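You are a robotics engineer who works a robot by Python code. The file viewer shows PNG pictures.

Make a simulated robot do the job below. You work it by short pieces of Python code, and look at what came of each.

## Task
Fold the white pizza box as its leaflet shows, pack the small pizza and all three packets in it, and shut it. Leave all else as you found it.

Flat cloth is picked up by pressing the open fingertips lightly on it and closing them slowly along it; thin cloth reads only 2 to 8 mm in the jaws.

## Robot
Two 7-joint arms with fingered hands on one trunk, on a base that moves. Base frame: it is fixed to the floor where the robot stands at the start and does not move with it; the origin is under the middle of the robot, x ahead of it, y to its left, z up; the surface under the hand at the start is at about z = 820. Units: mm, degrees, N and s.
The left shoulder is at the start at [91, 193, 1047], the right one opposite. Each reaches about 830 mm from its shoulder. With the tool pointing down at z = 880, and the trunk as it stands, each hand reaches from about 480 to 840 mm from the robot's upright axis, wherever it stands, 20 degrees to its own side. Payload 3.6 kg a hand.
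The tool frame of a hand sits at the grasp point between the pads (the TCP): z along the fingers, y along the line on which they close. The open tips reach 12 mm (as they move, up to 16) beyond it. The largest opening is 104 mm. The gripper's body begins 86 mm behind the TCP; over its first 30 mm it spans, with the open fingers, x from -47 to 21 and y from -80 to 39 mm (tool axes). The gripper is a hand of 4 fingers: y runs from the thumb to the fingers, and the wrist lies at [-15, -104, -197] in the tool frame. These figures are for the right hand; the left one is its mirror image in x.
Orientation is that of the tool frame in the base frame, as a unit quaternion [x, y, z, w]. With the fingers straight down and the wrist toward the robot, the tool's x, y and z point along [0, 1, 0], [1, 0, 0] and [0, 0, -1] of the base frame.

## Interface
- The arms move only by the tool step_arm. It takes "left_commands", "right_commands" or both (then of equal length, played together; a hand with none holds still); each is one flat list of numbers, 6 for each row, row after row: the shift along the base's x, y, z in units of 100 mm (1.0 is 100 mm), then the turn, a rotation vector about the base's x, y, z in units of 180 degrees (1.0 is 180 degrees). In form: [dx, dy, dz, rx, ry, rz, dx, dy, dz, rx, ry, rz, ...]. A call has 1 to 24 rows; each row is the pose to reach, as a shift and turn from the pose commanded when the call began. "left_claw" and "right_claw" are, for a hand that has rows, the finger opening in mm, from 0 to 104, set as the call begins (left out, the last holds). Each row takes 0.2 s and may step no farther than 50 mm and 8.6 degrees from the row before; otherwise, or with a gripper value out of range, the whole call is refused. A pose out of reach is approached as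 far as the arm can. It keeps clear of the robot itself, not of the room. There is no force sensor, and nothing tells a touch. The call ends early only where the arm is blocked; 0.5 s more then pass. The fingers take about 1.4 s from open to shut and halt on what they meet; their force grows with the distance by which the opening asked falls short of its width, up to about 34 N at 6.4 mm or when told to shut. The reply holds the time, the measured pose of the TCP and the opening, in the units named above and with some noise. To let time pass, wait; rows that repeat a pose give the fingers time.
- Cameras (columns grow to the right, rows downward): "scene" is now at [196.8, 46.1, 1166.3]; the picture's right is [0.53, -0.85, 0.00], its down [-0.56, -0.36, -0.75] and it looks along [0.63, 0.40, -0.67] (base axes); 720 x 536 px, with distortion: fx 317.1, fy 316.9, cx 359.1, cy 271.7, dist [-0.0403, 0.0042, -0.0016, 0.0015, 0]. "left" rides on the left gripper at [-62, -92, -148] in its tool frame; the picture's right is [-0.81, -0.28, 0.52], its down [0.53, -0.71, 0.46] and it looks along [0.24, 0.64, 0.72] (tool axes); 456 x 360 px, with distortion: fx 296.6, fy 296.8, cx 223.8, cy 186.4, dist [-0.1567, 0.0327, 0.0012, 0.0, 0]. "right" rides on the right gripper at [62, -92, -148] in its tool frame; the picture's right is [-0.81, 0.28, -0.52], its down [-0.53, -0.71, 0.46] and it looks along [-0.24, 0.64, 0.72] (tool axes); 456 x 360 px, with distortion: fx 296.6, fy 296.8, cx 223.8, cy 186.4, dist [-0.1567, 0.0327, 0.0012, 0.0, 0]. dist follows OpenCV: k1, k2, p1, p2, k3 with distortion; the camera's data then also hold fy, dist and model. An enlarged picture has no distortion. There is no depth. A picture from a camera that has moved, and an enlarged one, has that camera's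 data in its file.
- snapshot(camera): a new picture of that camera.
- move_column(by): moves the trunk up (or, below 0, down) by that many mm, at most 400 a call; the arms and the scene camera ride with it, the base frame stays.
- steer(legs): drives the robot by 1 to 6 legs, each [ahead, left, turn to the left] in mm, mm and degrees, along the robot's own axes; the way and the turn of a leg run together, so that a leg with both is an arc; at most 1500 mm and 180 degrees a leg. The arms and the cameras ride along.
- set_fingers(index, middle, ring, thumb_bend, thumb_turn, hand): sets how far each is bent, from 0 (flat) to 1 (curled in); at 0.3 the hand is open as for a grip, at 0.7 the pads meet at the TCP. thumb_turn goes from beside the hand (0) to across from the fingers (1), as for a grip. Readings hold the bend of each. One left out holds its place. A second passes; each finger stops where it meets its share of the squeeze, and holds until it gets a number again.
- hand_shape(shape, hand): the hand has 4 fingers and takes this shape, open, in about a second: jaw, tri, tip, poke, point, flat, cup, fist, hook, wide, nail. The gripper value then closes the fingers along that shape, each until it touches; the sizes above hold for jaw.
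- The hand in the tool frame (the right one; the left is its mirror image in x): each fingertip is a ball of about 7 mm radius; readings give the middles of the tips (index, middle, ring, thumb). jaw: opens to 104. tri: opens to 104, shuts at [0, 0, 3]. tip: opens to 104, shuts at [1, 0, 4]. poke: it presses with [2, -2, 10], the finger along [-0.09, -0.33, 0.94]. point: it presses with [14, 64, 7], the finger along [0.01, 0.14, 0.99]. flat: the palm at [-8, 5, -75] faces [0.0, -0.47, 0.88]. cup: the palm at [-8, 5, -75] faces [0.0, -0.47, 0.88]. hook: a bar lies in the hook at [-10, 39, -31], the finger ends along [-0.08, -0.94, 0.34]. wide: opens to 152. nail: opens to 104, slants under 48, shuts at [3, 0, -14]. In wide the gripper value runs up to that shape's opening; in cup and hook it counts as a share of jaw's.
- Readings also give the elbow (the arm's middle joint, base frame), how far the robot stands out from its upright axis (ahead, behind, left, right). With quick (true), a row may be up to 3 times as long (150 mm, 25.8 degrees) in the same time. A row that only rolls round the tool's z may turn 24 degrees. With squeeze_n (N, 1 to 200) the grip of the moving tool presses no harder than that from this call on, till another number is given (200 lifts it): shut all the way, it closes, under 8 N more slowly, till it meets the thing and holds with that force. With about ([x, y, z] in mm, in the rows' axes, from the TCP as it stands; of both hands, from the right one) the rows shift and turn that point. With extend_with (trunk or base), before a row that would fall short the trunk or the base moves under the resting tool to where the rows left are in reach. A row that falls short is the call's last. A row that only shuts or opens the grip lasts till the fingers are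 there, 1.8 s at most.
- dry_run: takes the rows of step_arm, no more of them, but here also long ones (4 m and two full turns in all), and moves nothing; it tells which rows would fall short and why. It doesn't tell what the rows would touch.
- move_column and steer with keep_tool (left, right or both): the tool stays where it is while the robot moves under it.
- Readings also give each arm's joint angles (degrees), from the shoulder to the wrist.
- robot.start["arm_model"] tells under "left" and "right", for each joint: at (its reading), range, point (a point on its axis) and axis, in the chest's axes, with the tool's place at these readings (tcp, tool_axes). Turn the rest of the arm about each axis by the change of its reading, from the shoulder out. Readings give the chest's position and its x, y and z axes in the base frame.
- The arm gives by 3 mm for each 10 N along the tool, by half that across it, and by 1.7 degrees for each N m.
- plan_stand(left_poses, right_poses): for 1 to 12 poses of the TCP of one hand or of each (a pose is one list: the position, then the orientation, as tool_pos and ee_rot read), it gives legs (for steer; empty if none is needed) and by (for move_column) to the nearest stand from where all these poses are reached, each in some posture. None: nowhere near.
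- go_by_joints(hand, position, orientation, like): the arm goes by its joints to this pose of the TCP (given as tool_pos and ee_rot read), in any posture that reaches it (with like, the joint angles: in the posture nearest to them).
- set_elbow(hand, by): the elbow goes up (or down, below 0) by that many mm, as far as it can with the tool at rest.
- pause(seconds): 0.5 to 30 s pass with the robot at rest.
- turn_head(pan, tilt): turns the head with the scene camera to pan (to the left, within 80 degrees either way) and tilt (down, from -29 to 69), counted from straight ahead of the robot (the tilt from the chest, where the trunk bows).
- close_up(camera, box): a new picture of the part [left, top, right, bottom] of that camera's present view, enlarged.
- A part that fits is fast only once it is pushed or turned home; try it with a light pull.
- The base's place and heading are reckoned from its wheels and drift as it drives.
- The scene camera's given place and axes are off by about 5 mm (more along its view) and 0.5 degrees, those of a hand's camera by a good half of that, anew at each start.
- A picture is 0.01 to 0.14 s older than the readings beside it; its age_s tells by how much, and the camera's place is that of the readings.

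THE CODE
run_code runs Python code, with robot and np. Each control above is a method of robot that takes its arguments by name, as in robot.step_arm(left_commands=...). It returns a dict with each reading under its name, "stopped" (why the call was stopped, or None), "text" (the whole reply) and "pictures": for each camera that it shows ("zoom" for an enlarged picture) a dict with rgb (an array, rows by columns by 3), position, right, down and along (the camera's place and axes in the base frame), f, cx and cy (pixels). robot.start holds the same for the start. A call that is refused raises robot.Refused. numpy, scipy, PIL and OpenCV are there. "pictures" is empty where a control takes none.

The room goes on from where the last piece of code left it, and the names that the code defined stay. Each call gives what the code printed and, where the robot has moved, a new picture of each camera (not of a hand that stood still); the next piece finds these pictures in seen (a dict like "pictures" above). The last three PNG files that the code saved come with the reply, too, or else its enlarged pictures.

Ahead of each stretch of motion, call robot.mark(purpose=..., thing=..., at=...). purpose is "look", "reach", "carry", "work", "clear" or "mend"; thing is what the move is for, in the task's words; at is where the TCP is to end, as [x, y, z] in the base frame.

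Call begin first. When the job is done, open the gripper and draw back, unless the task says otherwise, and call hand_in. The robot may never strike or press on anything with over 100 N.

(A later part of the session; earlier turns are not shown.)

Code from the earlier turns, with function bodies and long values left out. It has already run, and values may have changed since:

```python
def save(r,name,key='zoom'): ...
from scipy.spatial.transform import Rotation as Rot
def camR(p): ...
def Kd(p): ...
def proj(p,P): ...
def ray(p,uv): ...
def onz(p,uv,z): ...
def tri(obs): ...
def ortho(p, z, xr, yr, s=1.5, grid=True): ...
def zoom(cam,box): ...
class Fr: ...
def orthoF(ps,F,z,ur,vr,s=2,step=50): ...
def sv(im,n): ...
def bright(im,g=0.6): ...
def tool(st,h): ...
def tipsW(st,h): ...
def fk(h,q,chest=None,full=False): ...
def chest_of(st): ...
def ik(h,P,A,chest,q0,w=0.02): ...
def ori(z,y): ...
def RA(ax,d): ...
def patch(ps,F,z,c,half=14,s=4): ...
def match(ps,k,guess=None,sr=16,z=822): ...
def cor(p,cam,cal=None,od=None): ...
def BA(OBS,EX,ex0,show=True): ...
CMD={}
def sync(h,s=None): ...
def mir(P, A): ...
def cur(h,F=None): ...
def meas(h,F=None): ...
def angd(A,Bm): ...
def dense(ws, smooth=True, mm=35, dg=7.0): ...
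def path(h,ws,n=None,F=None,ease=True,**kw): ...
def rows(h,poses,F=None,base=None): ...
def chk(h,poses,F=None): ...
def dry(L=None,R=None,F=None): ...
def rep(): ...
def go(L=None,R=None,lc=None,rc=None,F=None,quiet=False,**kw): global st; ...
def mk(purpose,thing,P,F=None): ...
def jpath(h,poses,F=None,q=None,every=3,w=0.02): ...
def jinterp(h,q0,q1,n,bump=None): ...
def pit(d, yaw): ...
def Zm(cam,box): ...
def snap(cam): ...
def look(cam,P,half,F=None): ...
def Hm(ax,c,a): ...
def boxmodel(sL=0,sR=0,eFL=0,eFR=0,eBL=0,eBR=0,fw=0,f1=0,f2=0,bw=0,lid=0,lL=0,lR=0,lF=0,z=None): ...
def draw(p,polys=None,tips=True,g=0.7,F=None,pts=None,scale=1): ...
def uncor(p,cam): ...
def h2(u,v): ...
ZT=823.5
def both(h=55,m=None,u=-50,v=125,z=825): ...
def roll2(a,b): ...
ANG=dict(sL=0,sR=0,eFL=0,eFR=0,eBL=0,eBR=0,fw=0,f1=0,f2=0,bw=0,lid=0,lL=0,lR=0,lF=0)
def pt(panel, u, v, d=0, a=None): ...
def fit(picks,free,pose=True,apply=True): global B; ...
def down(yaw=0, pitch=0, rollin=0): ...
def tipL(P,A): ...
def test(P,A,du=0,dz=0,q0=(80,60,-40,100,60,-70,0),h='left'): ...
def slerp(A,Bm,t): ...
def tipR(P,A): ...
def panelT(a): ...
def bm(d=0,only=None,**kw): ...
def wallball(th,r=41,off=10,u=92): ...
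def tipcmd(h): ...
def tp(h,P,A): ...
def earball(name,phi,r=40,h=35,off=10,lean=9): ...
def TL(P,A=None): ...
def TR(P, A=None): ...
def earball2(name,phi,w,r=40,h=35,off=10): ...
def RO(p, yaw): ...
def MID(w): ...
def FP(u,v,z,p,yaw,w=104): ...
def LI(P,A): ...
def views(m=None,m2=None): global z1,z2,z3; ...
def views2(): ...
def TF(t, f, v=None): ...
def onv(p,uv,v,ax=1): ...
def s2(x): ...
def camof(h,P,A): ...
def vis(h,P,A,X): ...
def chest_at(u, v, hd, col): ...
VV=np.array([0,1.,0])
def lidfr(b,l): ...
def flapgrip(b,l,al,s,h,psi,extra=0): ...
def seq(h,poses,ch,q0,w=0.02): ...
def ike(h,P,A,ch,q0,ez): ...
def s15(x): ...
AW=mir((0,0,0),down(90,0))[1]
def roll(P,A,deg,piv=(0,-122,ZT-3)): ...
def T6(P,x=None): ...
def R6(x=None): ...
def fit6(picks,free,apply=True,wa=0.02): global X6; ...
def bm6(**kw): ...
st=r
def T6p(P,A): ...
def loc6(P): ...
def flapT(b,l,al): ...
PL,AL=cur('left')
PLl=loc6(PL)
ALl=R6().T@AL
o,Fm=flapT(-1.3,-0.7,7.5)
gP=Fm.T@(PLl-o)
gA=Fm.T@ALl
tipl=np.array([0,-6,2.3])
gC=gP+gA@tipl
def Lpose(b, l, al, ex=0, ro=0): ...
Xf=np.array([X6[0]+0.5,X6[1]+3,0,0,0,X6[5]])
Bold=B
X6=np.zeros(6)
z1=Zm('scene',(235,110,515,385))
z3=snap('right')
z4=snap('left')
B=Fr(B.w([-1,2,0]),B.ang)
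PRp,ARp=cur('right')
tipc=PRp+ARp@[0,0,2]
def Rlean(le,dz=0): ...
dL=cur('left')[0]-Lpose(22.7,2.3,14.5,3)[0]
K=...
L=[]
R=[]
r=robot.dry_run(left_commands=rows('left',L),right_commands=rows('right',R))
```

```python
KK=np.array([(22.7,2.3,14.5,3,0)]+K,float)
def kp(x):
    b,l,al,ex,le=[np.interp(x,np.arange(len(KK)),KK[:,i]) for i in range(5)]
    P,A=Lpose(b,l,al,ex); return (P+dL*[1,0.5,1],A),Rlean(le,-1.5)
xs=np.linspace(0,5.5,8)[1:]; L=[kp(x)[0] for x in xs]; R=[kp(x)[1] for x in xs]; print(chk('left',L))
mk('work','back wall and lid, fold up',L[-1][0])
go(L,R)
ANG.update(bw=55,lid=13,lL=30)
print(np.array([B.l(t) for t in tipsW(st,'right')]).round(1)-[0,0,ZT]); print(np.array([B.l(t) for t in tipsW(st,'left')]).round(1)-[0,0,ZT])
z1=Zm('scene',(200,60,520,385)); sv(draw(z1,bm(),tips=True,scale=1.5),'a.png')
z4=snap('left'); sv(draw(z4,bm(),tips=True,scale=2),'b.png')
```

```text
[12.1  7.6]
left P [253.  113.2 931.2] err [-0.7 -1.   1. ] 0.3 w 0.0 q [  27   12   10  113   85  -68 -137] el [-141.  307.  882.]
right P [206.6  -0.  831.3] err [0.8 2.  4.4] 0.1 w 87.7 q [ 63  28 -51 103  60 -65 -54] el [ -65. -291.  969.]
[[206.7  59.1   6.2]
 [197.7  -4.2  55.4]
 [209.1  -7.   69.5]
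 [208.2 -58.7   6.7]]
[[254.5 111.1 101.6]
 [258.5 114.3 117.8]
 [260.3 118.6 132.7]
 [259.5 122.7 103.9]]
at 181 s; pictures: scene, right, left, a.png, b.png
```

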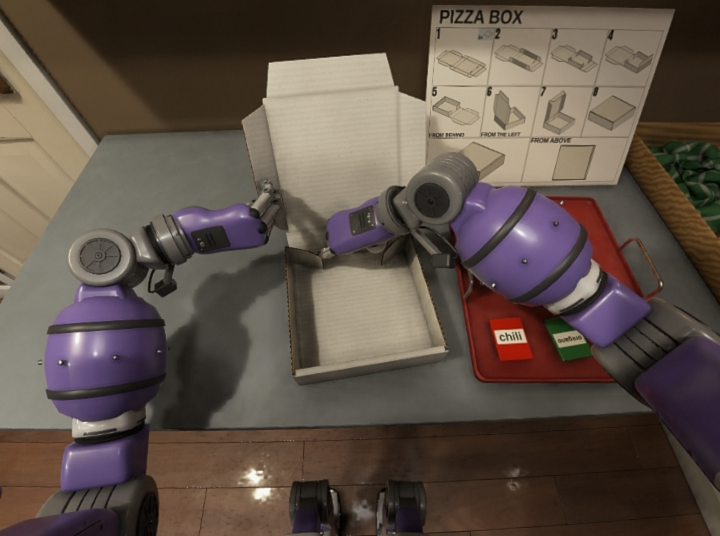

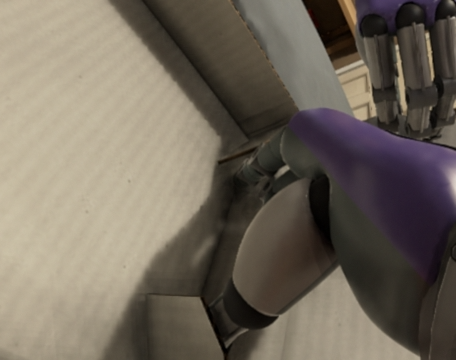

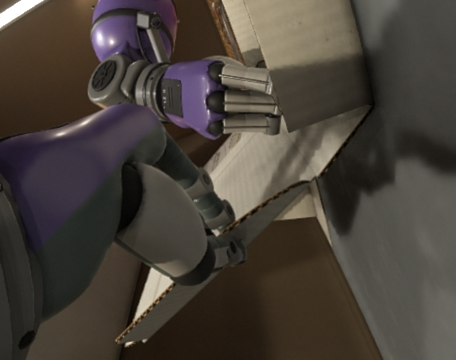

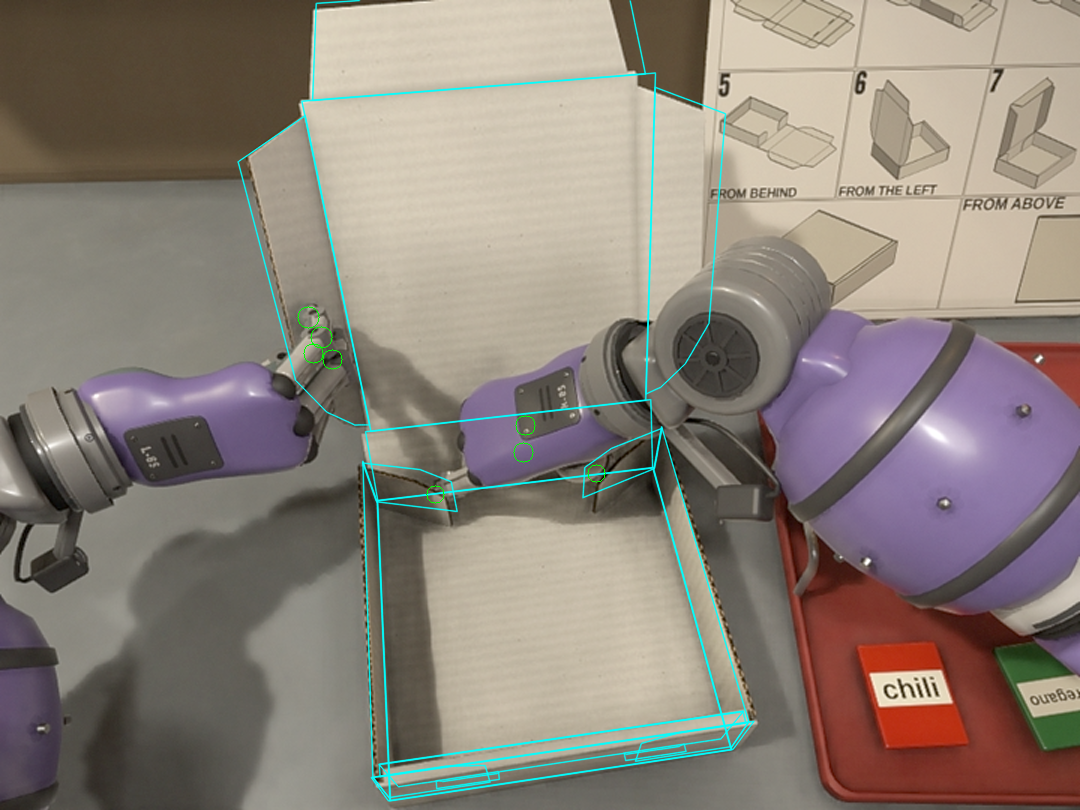

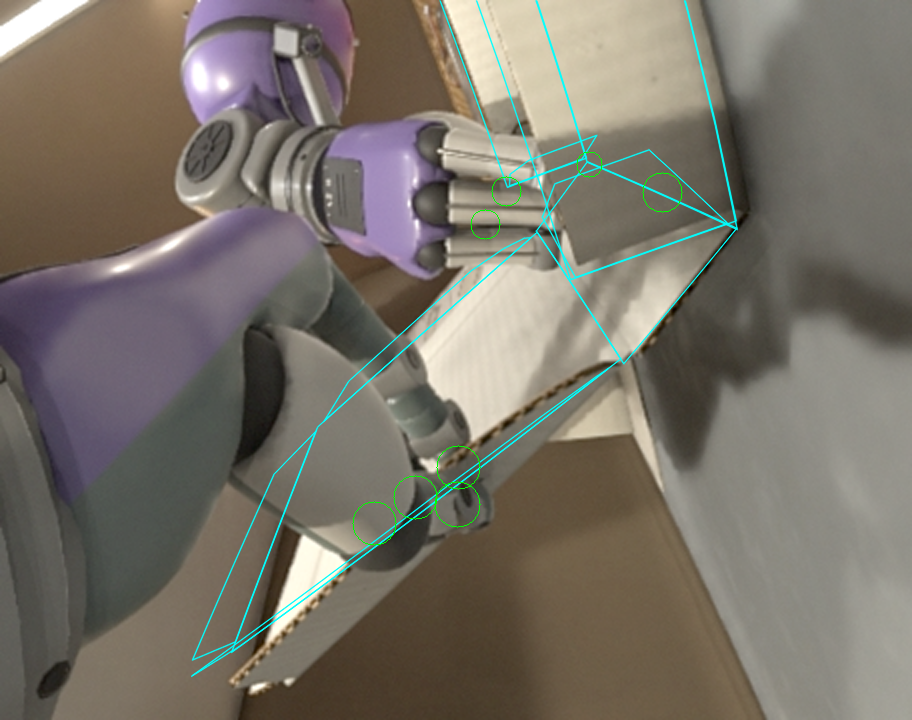

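```python
picks=[(z1,s15((300,102)),('lid',469,98.3)),(z1,s15((637,72)),('lid',469,-98.3)),(z1,s15((707,112)),('lR',445.5,-141)),(z1,s15((247,157)),('lL',445.5,141,1.5)),(z1,s15((376,785)),('sL',1,153.5,1.5)),(z1,s15((755,720)),('sR',1,-153.5,1.5)),(z1,s15((361,464)),('sL',210.5,153.5,1.5)),
(z4,s2((634,358)),('bw',265,102,1.5)),(z4,s2((742,213)),('bw',213,102,1.5)),(z4,s2((577,265)),('sL',210.5,153.5,3)),(z4,s2((233,686)),('lL',445.5,141,1.5))]
fit(picks,['bw','lid','lL'])
rep()
def regrip():
    global gP,gA,gC
    PL,AL=meas('left'); o,Fm=flapT(ANG['bw'],ANG['lid'],ANG['lL']); gP=Fm.T@(PL-o); gA=Fm.T@AL; gC=gP+gA@tipl
    print('grip',gC.round(1),Rot.from_matrix(gA@np.linalg.inv(np.array([[1,0,0],[0,0,-1],[0,1,0.]]))).as_rotvec(degrees=True).round(1))
regrip()
```

```text
shift [-2.4 -3.2  1.1] {'bw': np.float64(51.1), 'lid': np.float64(9.5), 'lL': np.float64(44.2)} res [2.  0.9 1.  0.9 0.3 1.3 2.  1.  1.7 2.7 2.5]
left P [257.5 111.7 931.2] err [-0.7 -1.   1. ] 0.3 w 0.0 q [  27   12   10  113   85  -68 -137] el [-133.  313.  882.]
right P [208.9  -0.7 831.3] err [0.9 1.9 4.4] 0.1 w 87.7 q [ 63  28 -51 103  60 -65 -54] el [ -68. -286.  969.]
grip [66.8 25.6  1.1] [17.  -9.  12.1]
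at 181 s; pictures: none, as the robot has not moved
```

```python
dL=cur('left')[0]-Lpose(ANG['bw'],ANG['lid'],ANG['lL'])[0]; print(dL)
PRp,ARp=cur('right'); tipc=PRp+ARp@[0,0,2]
KK=np.array([(51.1,9.5,44.2,0,0),(60,10.5,51,0,5),(70,11.5,58,0,9),(80,12,64,0,12)],float)
def kp(x):
    b,l,al,ex,le=[np.interp(x,np.arange(len(KK)),KK[:,i]) for i in range(5)]
    P,A=Lpose(b,l,al,ex); return (P+dL,A),Rlean(le,0)
xs=np.linspace(0,3,7)[1:]; L=[kp(x)[0] for x in xs]; R=[kp(x)[1] for x in xs]; print(chk('left',L))
for P,A in L: print((P-[0,0,ZT]).round(),(P+A@[15,-104,-197]-[0,0,ZT]).round(),(P+A@[-62,-92,-148]-[0,0,ZT]).round())
r=robot.dry_run(left_commands=rows('left',L),right_commands=rows('right',R)); print(r['text'][:300]); jpath('left',L,every=2); jpath('right',R)
```

```text
[ 0.7  1.  -1. ]
[11.5  6.5]
[248. 111. 110.] [120. 290. 149.] [145. 259.  66.]
[238. 110. 113.] [ 97. 280. 144.] [131. 252.  63.]
[227. 108. 115.] [ 73. 269. 134.] [117. 245.  57.]
[216. 107. 115.] [ 51. 258. 122.] [104. 238.  48.]
[205. 105. 115.] [ 33. 248. 107.] [ 93. 231.  38.]
[194. 104. 113.] [ 17. 237.  89.] [ 83. 224.  27.]
left hand would fall short: row 6 (row 6: joint 7 at its end (1 is at the shoulder); short by 11.0 mm and 6.0 degrees; another posture of the arm reaches the last pose; with extend_with the robot looks for a place from which the rows are in reach)
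left fingertips at the last pose, as now bent (base 
0 [  23.   10.   10.  117.   82.  -64. -141.] 0.0 0.0 [-154.  305.  878.]
2 [  14.    4.   10.  124.   79.  -56. -154.] 0.0 0.0 [-204.  282.  876.]
4 [   6.   19.   -4.  126.   90.  -27. -171.] 0.7 0.5 [-234.  356.  899.]
5 [   8.   35.  -20.  128.   90.   -1. -171.] 5.1 3.3 [-202.  426.  930.]
0 [ 62.  29. -51. 105.  58. -63. -54.] 0.0 0.0 [ -78. -289.  964.]
3 [ 58.  30. -51. 109.  53. -58. -55.] 0.0 0.0 [ -94. -296.  957.]
5 [ 57.  31. -51. 110.  50. -56. -55.] 0.0 0.0 [-102. -298.  954.]
at 183 s; pictures: scene
```

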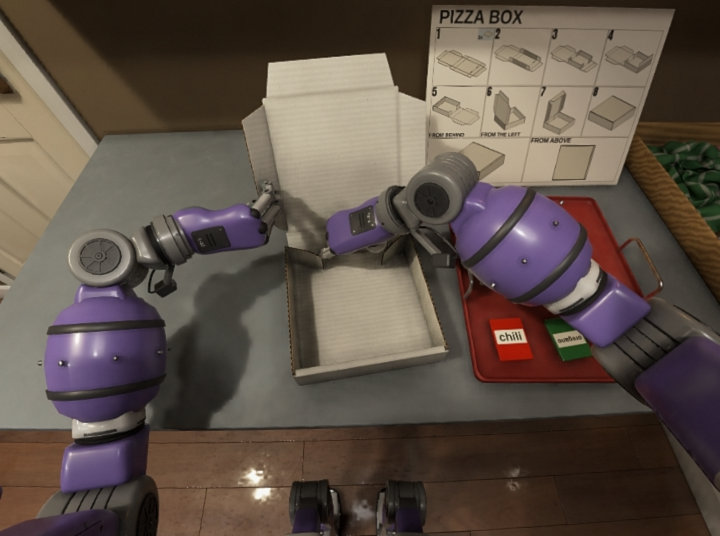

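```python
def Lpose(b,l,al,ex=0,ro=0,sp=0):
    o,Fm=flapT(b,l,al); A=Fm@RA([0,0,1],-sp)@RA([0,1,0],ro)@RA([1,0,0],ex)@gA
    return o+Fm@gC-A@tipl,A
KK=np.array([(51.1,9.5,44.2,0,0),(60,10,50,4,5),(70,10,56,9,9),(80,10,61,15,12)],float)
def kp(x):
    b,l,al,sp,le=[np.interp(x,np.arange(len(KK)),KK[:,i]) for i in range(5)]
    P,A=Lpose(b,l,al,0,0,sp); return (P+dL,A),Rlean(le,0)
xs=np.linspace(0,3,6)[1:]; L=[kp(x)[0] for x in xs]; R=[kp(x)[1] for x in xs]; print(chk('left',L))
for P,A in L: print((P-[0,0,ZT]).round(),(P+A@[15,-104,-197]-[0,0,ZT]).round(),(P+A@[-62,-92,-148]-[0,0,ZT]).round())
r=robot.dry_run(left_commands=rows('left',L),right_commands=rows('right',R)); print(r['text'][:300]); jpath('left',L,every=2)
if 'short' not in r['text']:
    mk('work','back wall and lid, fold up',L[-1][0])
    go(L,R)
    ANG.update(bw=80,lid=10,lL=61)
    print(np.array([B.l(t) for t in tipsW(st,'right')]).round(1)-[0,0,ZT]); print(np.array([B.l(t) for t in tipsW(st,'left')]).round(1)-[0,0,ZT])
    z1=Zm('scene',(180,40,540,385)); sv(draw(z1,bm(),tips=True,scale=1.5),'a.png')
    z4=snap('left'); sv(draw(z4,bm(),tips=True,scale=2),'b.png')
```

```text
[13.1  5.4]
[247. 111. 111.] [121. 290. 157.] [145. 261.  73.]
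[235. 110. 114.] [ 97. 280. 159.] [128. 256.  76.]
[222. 108. 115.] [ 73. 269. 160.] [110. 251.  78.]
[209. 107. 116.] [ 50. 258. 158.] [ 92. 245.  77.]
[196. 105. 115.] [ 28. 247. 154.] [ 75. 239.  75.]
every row is in reach
left fingertips at the last pose, as now bent (base frame): [[496.0, 489.0, 933.0], [496.0, 488.0, 950.0], [493.0, 487.0, 965.0], [493.0, 499.0, 940.0]]
right fingertips at the last pose, as now bent (base frame): [[531.0, 450.0, 826.0], [544.0, 386.0, 871.0], [553.0, 388.0, 88
0 [  23.   11.   10.  118.   81.  -65. -139.] 0.0 0.0 [-150.  310.  880.]
2 [  16.    8.    8.  128.   71.  -59. -143.] 0.0 0.0 [-195.  297.  877.]
4 [   7.    3.    6.  134.   63.  -53. -149.] 0.0 0.0 [-244.  278.  883.]
left P [195.3 105.4 939.5] err [-0.9 -0.1  1.4] 0.5 w 0.0 q [   7   13    0  134   62  -43 -142] el [-235.  328.  891.]
right P [204.3  -1.9 830.8] err [-1.9  0.7  4.1] 0.7 w 93.9 q [ 57  31 -51 111  50 -56 -55] el [-100. -300.  956.]
[[205.5  55.8   5.3]
 [185.6  -5.9  52. ]
 [193.8  -8.9  68.2]
 [205.3 -59.3   6.1]]
[[198.9 105.2 110.4]
 [195.8 104.9 127.6]
 [193.1 106.1 142.7]
 [200.  117.  117.9]]
at 188 s; pictures: scene, right, left, a.png, b.png
```

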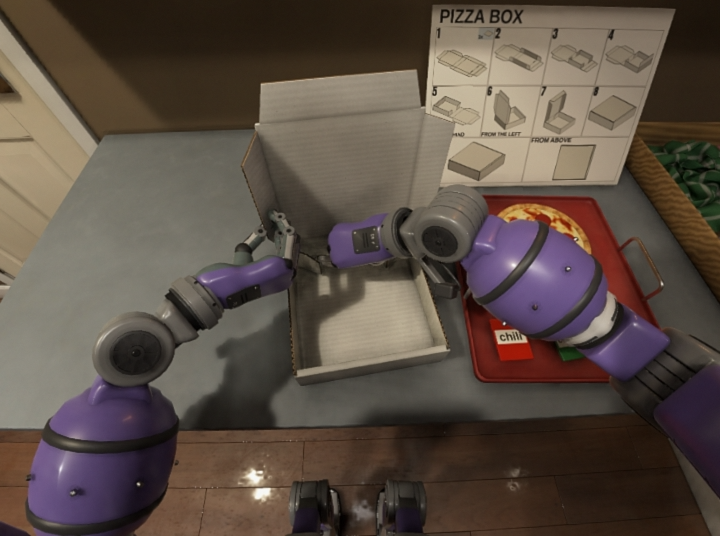

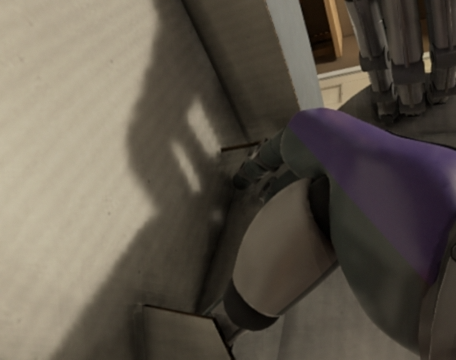

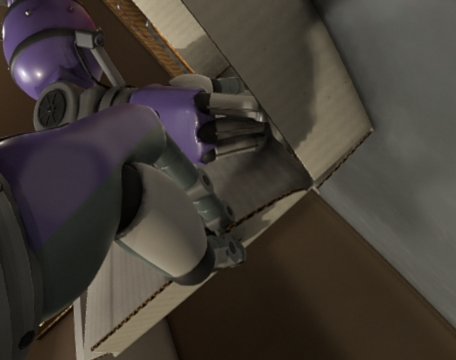

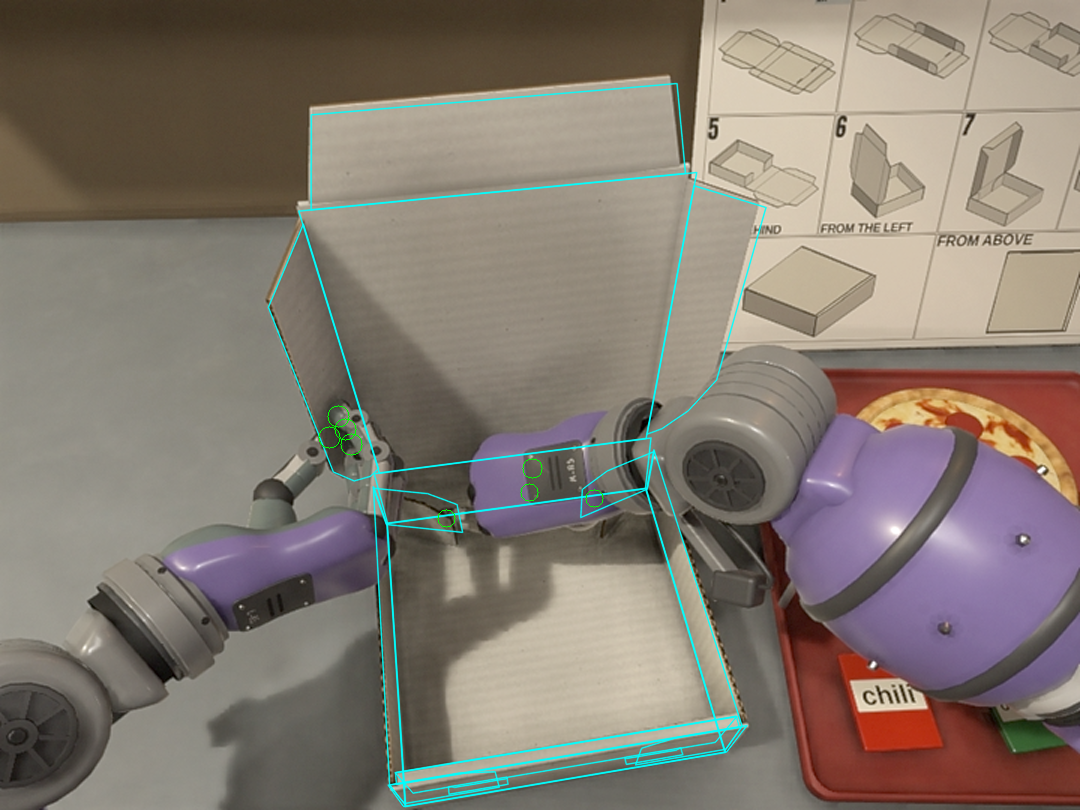

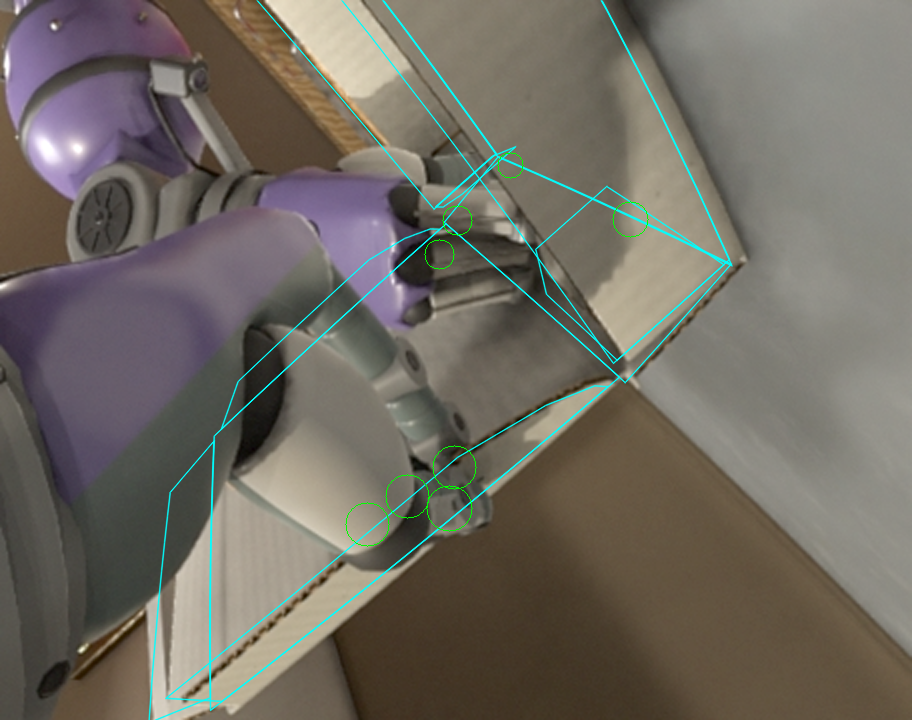

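```python
def frontgrip(b,l,al,gam,v=10,h=32,psi=20):
    H,d,n=lidfr(b,l); C=H+204*d; a=np.radians(al); g=np.radians(gam); p=np.radians(psi)
    P=C+h*(np.cos(a)*d+np.sin(a)*n)+v*VV
    e=np.cos(g)*d+np.sin(g)*n; m=-np.sin(g)*d+np.cos(g)*n
    A=ori(-e*np.cos(p)+VV*np.sin(p),-m)
    return P-A@[0,0,3.5],A
L=[]
for b,l,al,sp in((75,9.5,59,14),(68,9,57,13),(61,8,55,12),(57,7,54,12),(56,7,54,12),(56,7,54,12)):
    P,A=Lpose(b,l,al,0,0,sp); L.append((P+dL,A))
PR,AR=cur('right')
R=[(PR+[0,0,z],AR) for z in(0,1,2,4,8,14)]
Pf,Af=frontgrip(56,7,0,25); H,d,n=lidfr(56,7)
CMDs=dict(CMD); CMD['right']=(B.w(R[-1][0]),B.R@AR)
R2=path('right',[(PR+[-32,0,75],AR),(PR+[10,5,190],slerp(AR,Af,0.45)),(Pf+[-45,0,42],slerp(AR,Af,0.9)),(Pf+36*d,Af)])
CMD.update(CMDs)
print(len(R2),chk('left',L))
r=robot.dry_run(left_commands=rows('left',L+[L[-1]]*len(R2)),right_commands=rows('right',R+R2)); print(r['text'][:400]); jpath('right',R+R2)
```

```text
19 [16.   7.5]
Traceback (most recent call last):
  File "code132", line 17, in <module>
    r=robot.dry_run(left_commands=rows('left',L+[L[-1]]*len(R2)),right_commands=rows('right',R+R2)); print(r['text'][:400]); jpath('right',R+R2)
Refused: commands must be a list of 6 to 144 entries
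at 188 s; pictures: none, as the robot has not moved
```

```python
r=robot.dry_run(left_commands=rows('left',L),right_commands=rows('right',R)); print(r['text'][:100])
RF=[frontgrip(56,7,al,g) for al,g in((0,25),(30,45),(60,65),(90,83),(120,100))]
dry(None,(R+R2)[::2]+RF); jpath('right',R+R2+RF)
for P,A in RF: print((P-[0,0,ZT]).round(),(P+A@[-15,-104,-197]-[0,0,ZT]).round())
```

```text
every row is in reach
left fingertips at the last pose, as now bent (base frame): [[540.0, 516.0, 92
every row is in reach
right fingertips at the last pose, as now bent (base frame): [[649.0, 466.0, 1097.0], [610.0, 414.0, 1055.0], [616.0, 397.0, 1053.0], [619.0, 448.0, 992.0]]
0 [ 57.  31. -51. 110.  50. -56. -55.] 0.0 0.0 [-102. -298.  954.]
3 [ 57.  31. -51. 111.  50. -56. -55.] 0.0 0.0 [-101. -299.  955.]
6 [ 58.  33. -49. 118.  50. -61. -50.] 0.0 0.0 [-100. -307.  962.]
9 [ 62.  32. -45. 126.  50. -71. -35.] 0.0 0.0 [ -84. -307.  972.]
12 [ 67.  26. -40. 125.  49. -81. -15.] 0.0 0.0 [ -51. -283.  980.]
15 [ 74.  19. -35. 119.  47. -91.   4.] 0.0 0.0 [ -12. -253.  999.]
18 [  84.   11.  -31.  110.   45. -100.   21.] 0.0 0.0 [  29. -221. 1039.]
21 [  92.    5.  -29.   96.   41. -103.   33.] 0.0 0.0 [  54. -194. 1077.]
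24 [ 98.   0. -28.  73.  36. -95.  36.] 0.0 0.0 [  68. -169. 1108.]
27 [ 65.  13. -34. 117.  10. -66.  40.] 0.0 0.0 [ -35. -218.  959.]
29 [ 38.   6. -27. 112. -18.  -9.  33.] 0.0 0.0 [-152. -166.  885.]
[349.   9. 255.] [252. -73. 439.]
[332.   9. 259.] [177. -73. 398.]
[315.   9. 253.] [122. -73. 331.]
[303.   9. 240.] [ 96. -73. 254.]
[300.   9. 223.] [ 97. -73. 176.]
at 190 s; pictures: scene
```

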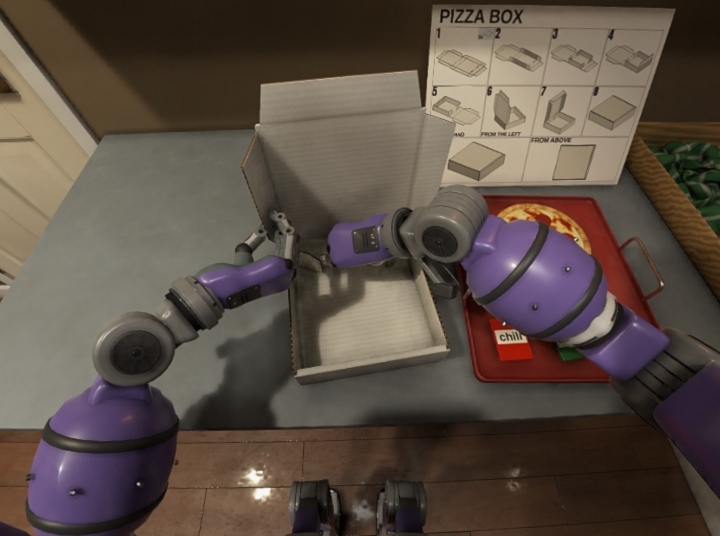

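```python
mk('clear','back ears',R[-1][0])
go(L,R,rc=22)
ANG.update(bw=56,lid=7,lL=54,eBL=90,eBR=90)
print(np.array([B.l(t) for t in tipsW(st,'right')]).round(1)-[0,0,ZT])
z1=Zm('scene',(180,40,540,385)); sv(draw(z1,bm(),tips=True,scale=1.5),'a.png')
z3=snap('right'); sv(draw(z3,None,tips=True,scale=2,g=0.5),'b.png')
```

```text
left P [249.4 108.1 936.2] err [-0.4 -0.6  1.8] 0.5 w 0.0 q [  28   19    2  123   67  -66 -114] el [-119.  342.  893.]
right P [206.6  -1.9 839.9] err [ 0.4  0.7 -0.8] 0.2 w 24.9 q [ 58  31 -50 112  50 -58 -54] el [ -99. -302.  958.]
[[207.3   9.2  14.1]
 [188.5  -5.2  61.4]
 [197.7  -8.1  77.3]
 [207.1 -18.   15. ]]
at 192 s; pictures: scene, right, left, a.png, b.png
```

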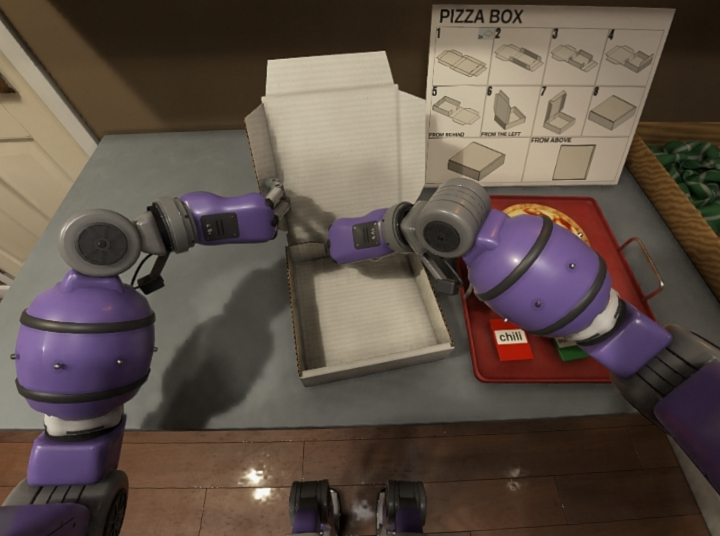

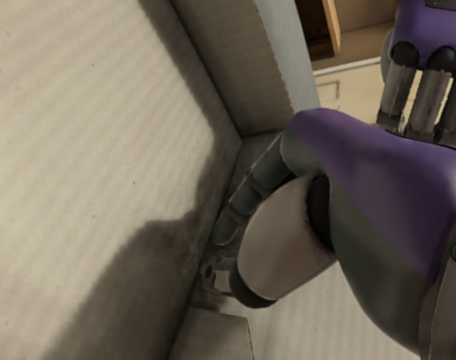

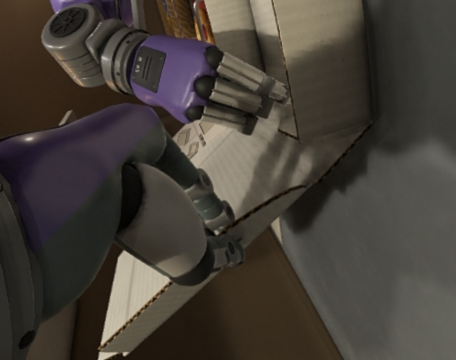

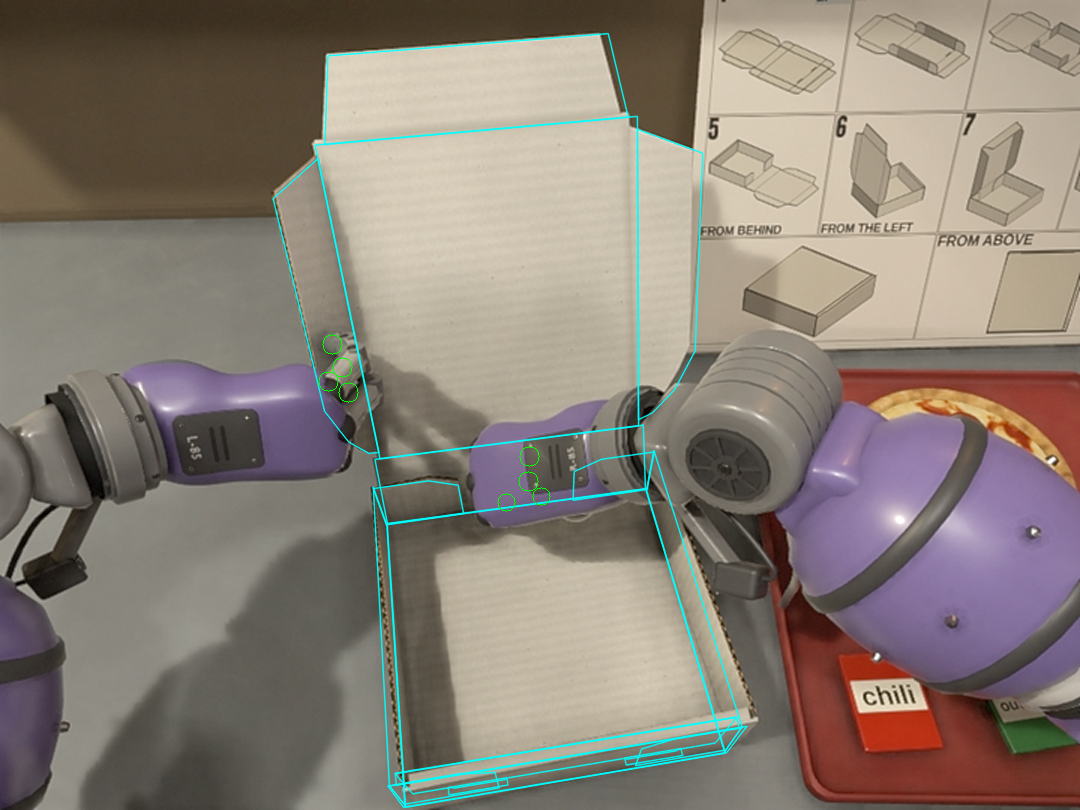

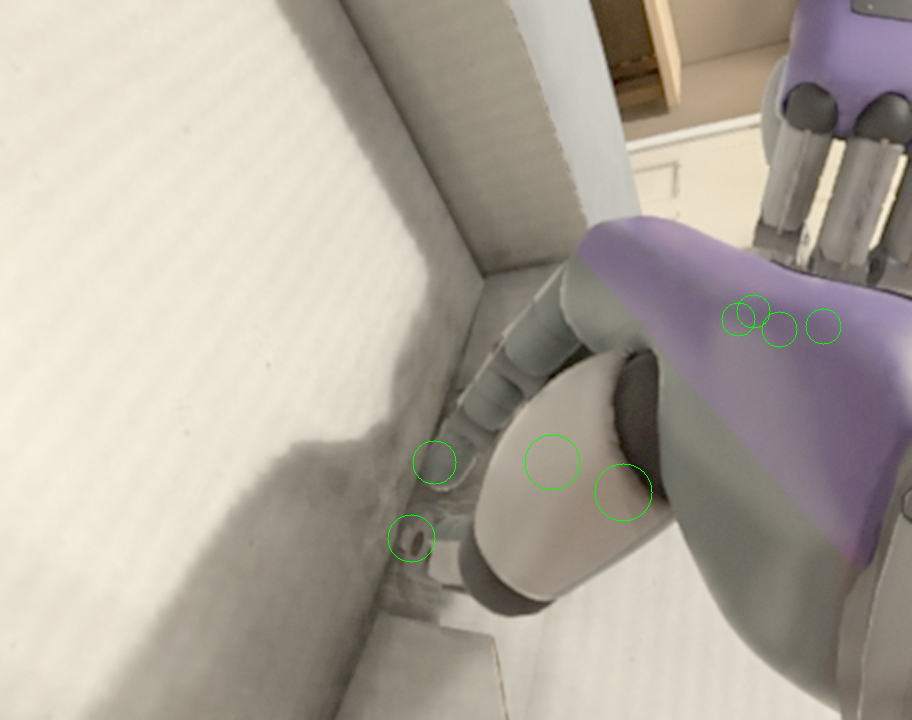

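```python
PR,AR=cur('right')
R2=path('right',[(PR+[-30,0,62],AR),(PR+[12,5,180],slerp(AR,Af,0.45)),(Pf+[-42,0,44],slerp(AR,Af,0.9)),(Pf+38*d,Af)],n=17); print(chk('right',R2))
mk('reach',"lid's front flap",R2[-1][0])
go(None,R2[:3],quiet=True); go(None,R2[3:],rc=46)
print(np.array([B.l(t) for t in tipsW(st,'right')]).round(1)-[0,0,ZT])
z1=Zm('scene',(200,20,520,385)); sv(draw(z1,bm(),tips=True,scale=1.5),'a.png')
z3=snap('right'); sv(draw(z3,bm(),tips=True,scale=2,g=0.6),'b.png')
z4=snap('left'); sv(draw(z4,bm(),tips=True,scale=2,g=0.6),'c.png')
```

```text
[31.3  7.7]
left P [249.2 108.  935.8] err [-0.6 -0.6  1.4] 0.5 w 0.0 q [  28   19    2  123   67  -66 -114] el [-119.  343.  892.]
right P [ 365.4    8.4 1113.9] err [-1.2 -0.4  1.2] 0.1 w 45.0 q [104   8 -43  73  51 -88  44] el [  66. -209. 1139.]
[[395.2   9.8 285.3]
 [363.2 -15.6 331.2]
 [360.1 -34.3 333.9]
 [333.9   9.6 288.6]]
at 196 s; pictures: scene, right, a.png, b.png, c.png
```

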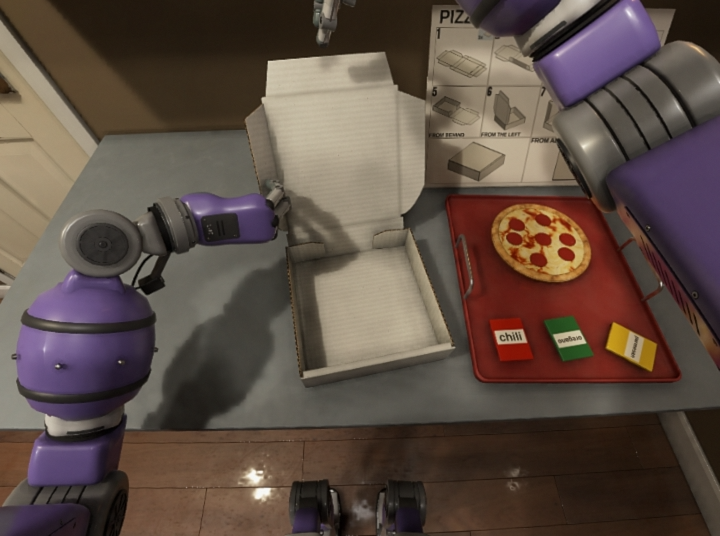

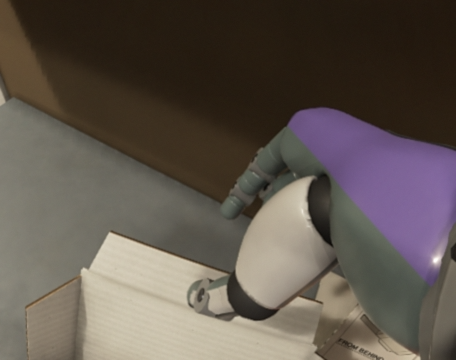

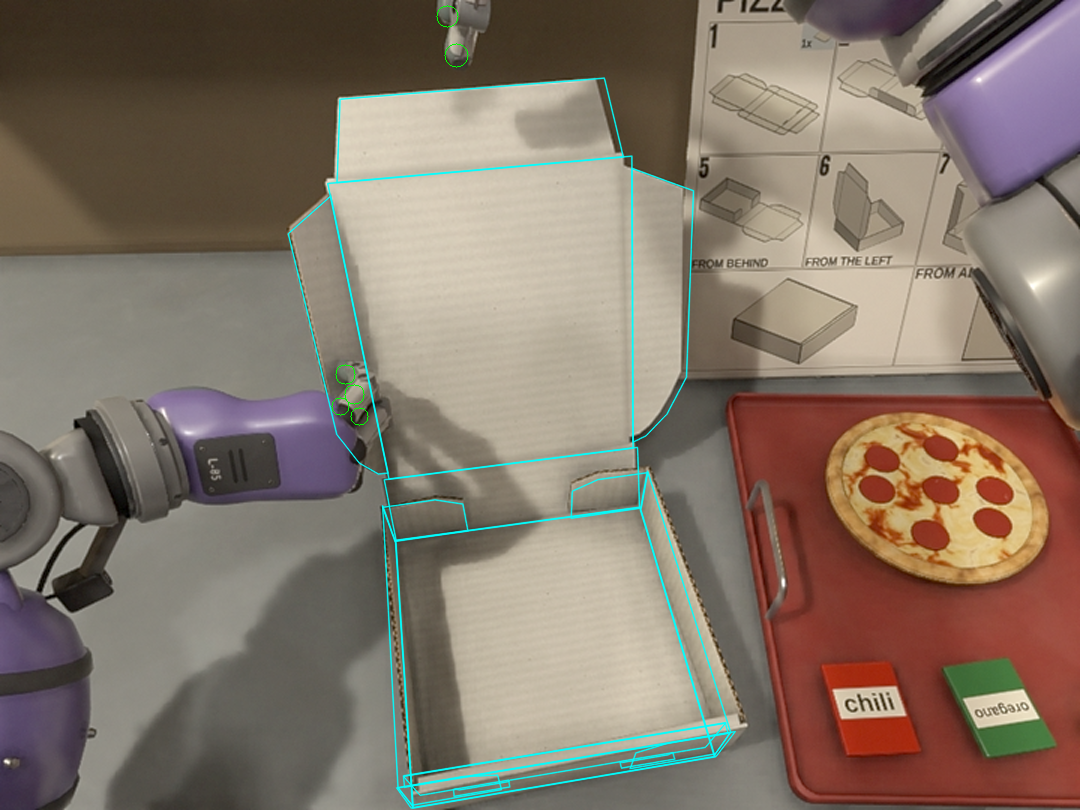

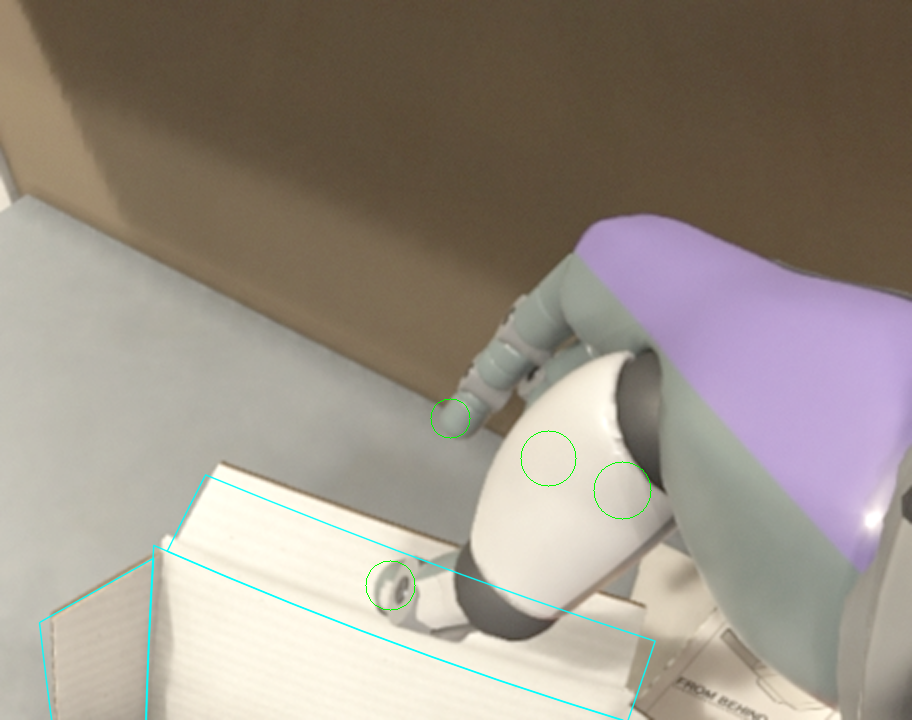

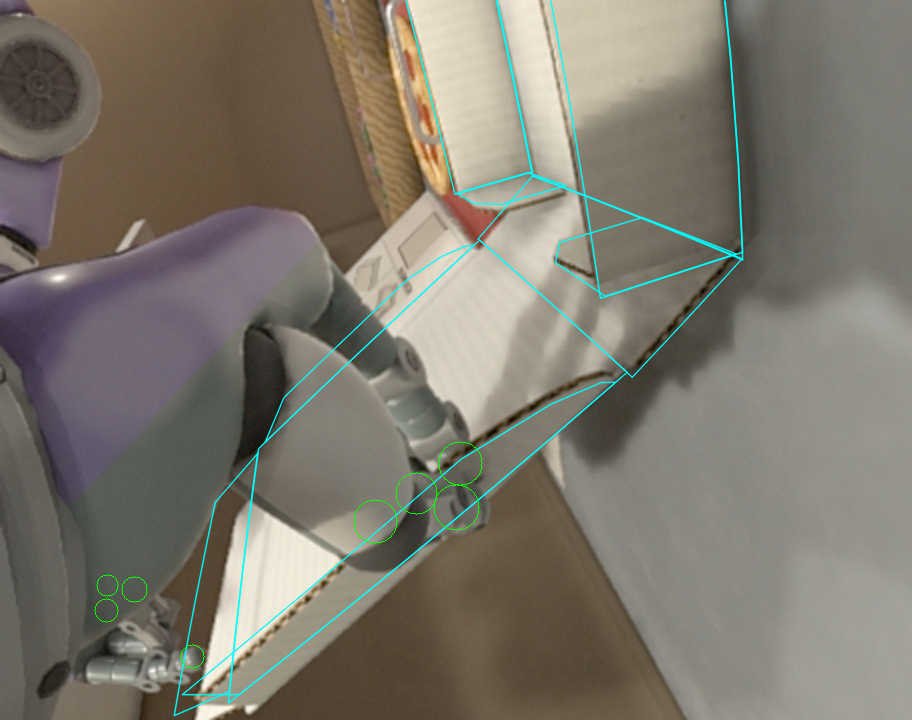

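```python
picks=[(z1,s15((339,97)),('lF',512,81)),(z1,s15((597,79)),('lF',512,-81)),(z1,s15((326,180)),('lid',469,98.3)),(z1,s15((624,155)),('lid',469,-98.3)),(z1,s15((688,190)),('lR',445.5,-141)),(z1,s15((289,231)),('lL',445.5,141,1.5)),
(z1,s15((411,787)),('sL',1,153.5,1.5)),(z1,s15((744,720)),('sR',1,-153.5,1.5)),(z1,s15((648,469)),('sR',210.5,-153.5,1.5)),(z1,s15((384,506)),('sL',210.5,153.5,1.5)),
(z3,s2((221,463)),('lF',512,81,1.5)),(z3,s2((163,535)),('lid',469,98.3,1.5)),(z3,s2((645,604)),('lF',512,-81,1.5)),(z3,s2((51,614)),('lL',445.5,141,1.5)),
(z4,s2((737,247)),('bw',213,102,1.5)),(z4,s2((632,375)),('bw',265,102,1.5)),(z4,s2((594,277)),('sL',210.5,153.5,3))]
fit6(picks,['bw','lid','lL','lF'],wa=0.05)
for m in[('lF',501,10,1.5),('lF',469,10,1.5),('lF',512,10,1.5),('floor',213,102,3),('floor',213,-102,3),('floor',0,102,3),('floor',0,-102,3)]: print(m,(T6(pt(*m))-[0,0,ZT]).round(1))
print(Pf-[0,0,ZT])
```

```text
X6 [-0.2 -4.7  1.8  1.1  0.5  2.3] {'bw': np.float64(53.7), 'lid': np.float64(7.8), 'lL': np.float64(55.4), 'lF': np.float64(-0.7)} res [2.2 0.9 2.4 1.2 2.3 0.9 1.3 1.5 1.9 1.9 1.8 0.6 1.  1.5 1.4 0.6 4. ]
('lF', 501, 10, 1.5) [359.8  10.5 247.7]
('lF', 469, 10, 1.5) [343.9  10.4 219.9]
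('lF', 512, 10, 1.5) [365.3  10.5 257.2]
('floor', 213, 102, 3) [208.6 101.5  -0.1]
('floor', 213, -102, 3) [ 216.8 -102.3   -4.2]
('floor', 0, 102, 3) [-4.2 93.   1.9]
('floor', 0, -102, 3) [   3.9 -110.8   -2.2]
[349.3   8.8 255.4]
at 196 s; pictures: none, as the robot has not moved
```

```python
b0,l0=ANG['bw'],ANG['lid']
Pf,Af=T6p(*frontgrip(b0,l0,0,24,h=31))
mk('reach',"lid's front flap",Pf)
go(None,path('right',[(Pf,Af)],n=3),rc=30,quiet=True)
go(None,[cur('right')],rc=0)
print(st['right_fingertips'],st['right_bend'])
print(np.array([B.l(t) for t in tipsW(st,'right')]).round(1)-[0,0,ZT])
z1=look('scene',Pf,90); sv(draw(z1,bm6(),tips=True,scale=1.5),'a.png')
z3=snap('right'); sv(draw(z3,bm6(),tips=True,scale=2,g=0.6),'b.png')
```

```text
left P [249.4 108.  936.3] err [-0.4 -0.6  1.9] 0.6 w 0.0 q [  28   19    2  123   67  -66 -114] el [-120.  343.  892.]
right P [ 357.     9.6 1074.5] err [-1.3  0.4  1.1] 0.2 w 0.0 q [100   9 -43  74  52 -87  42] el [  61. -208. 1115.]
[[0.5, 5.7, 3.8], [-9.8, -3.3, -52.4], [-25.0, -7.7, -60.3], [1.4, -5.3, 1.8]] [0.69, 0.96, 0.98, 0.71, 1.0]
[[362.3  11.6 247.1]
 [358.9 -18.2 296.6]
 [355.4 -35.4 298.9]
 [351.5  11.3 250.3]]
at 199 s; pictures: scene, right, a.png, b.png
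```

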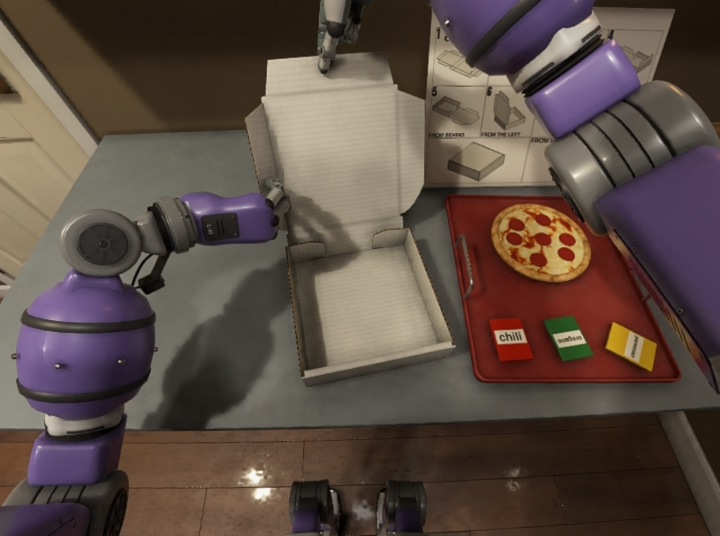

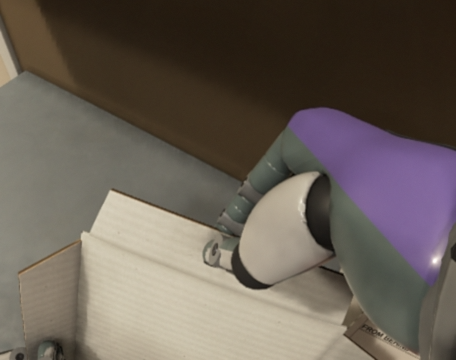

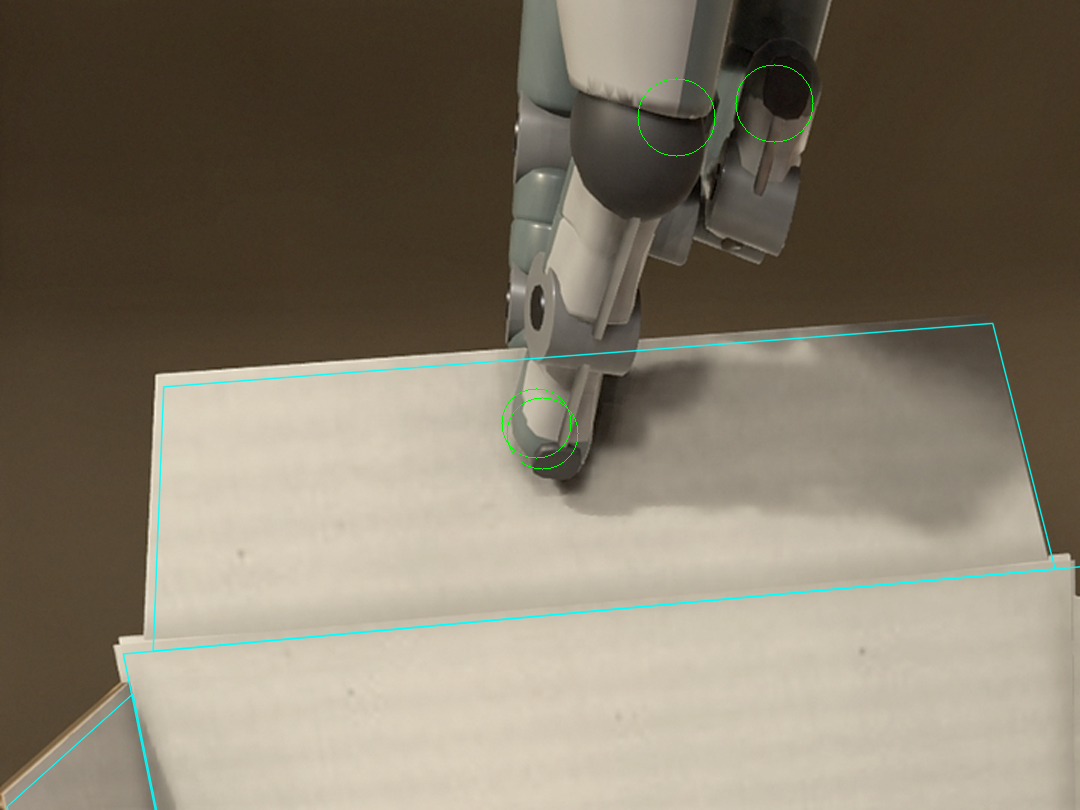

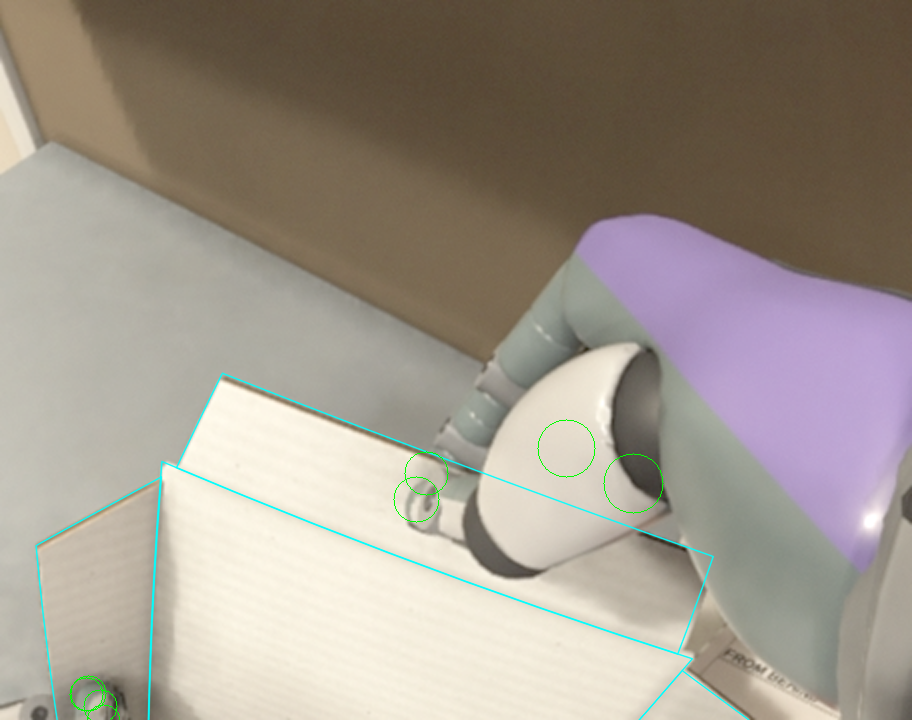

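```python
als=np.array([6,15,26,38,50,62,74,86,98,108,117,123]); gs=np.interp(als,[0,30,60,90,123],[24,47,66,84,101])
R=[T6p(*frontgrip(b0,l0,a,g,h=30.5)) for a,g in zip(als,gs)]
print(chk('right',R)); r=robot.dry_run(right_commands=rows('right',R)); print(r['text'][:200])
mk('work',"lid's front flap, fold in",R[-1][0])
go(None,R)
print(st['right_fingertips'],st['right_bend'])
print(np.array([B.l(t) for t in tipsW(st,'right')]).round(1)-[0,0,ZT])
z1=Zm('scene',(200,20,520,385)); sv(draw(z1,bm6(lF=120),tips=True,scale=1.5),'a.png')
z3=snap('right'); sv(draw(z3,bm6(lF=120),tips=True,scale=2,g=0.6),'b.png')
z4=snap('left'); sv(draw(z4,bm6(lF=120),tips=True,scale=2,g=0.6),'c.png')
```

```text
[6.8 8.4]
every row is in reach
right fingertips at the last pose, as now bent (base frame): [[645.0, 464.0, 1047.0], [618.0, 413.0, 1053.0], [625.0, 397.0, 1050.0], [641.0, 461.0, 1037.0]]
left P [248.4 107.  935.3] err [-1.4 -1.6  0.9] 0.4 w 0.0 q [  28   19    2  123   67  -66 -114] el [-120.  343.  892.]
right P [ 308.4    8.8 1048. ] err [-0.9  0.9  6. ] 0.5 w 0.0 q [ 43  12 -31 110 -37 -10  61] el [-130. -200.  898.]
[[0.8, 9.3, 4.7], [-8.8, -1.5, -58.0], [-24.8, -4.2, -65.9], [0.5, -0.1, 0.7]] [0.66, 1.0, 1.0, 0.74, 1.0]
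[[315.1  11.3 232.2]
 [260.  -21.4 238.1]
 [258.  -39.2 235.8]
 [308.8   9.5 224.3]]
at 202 s; pictures: scene, right, a.png, b.png, c.png
```

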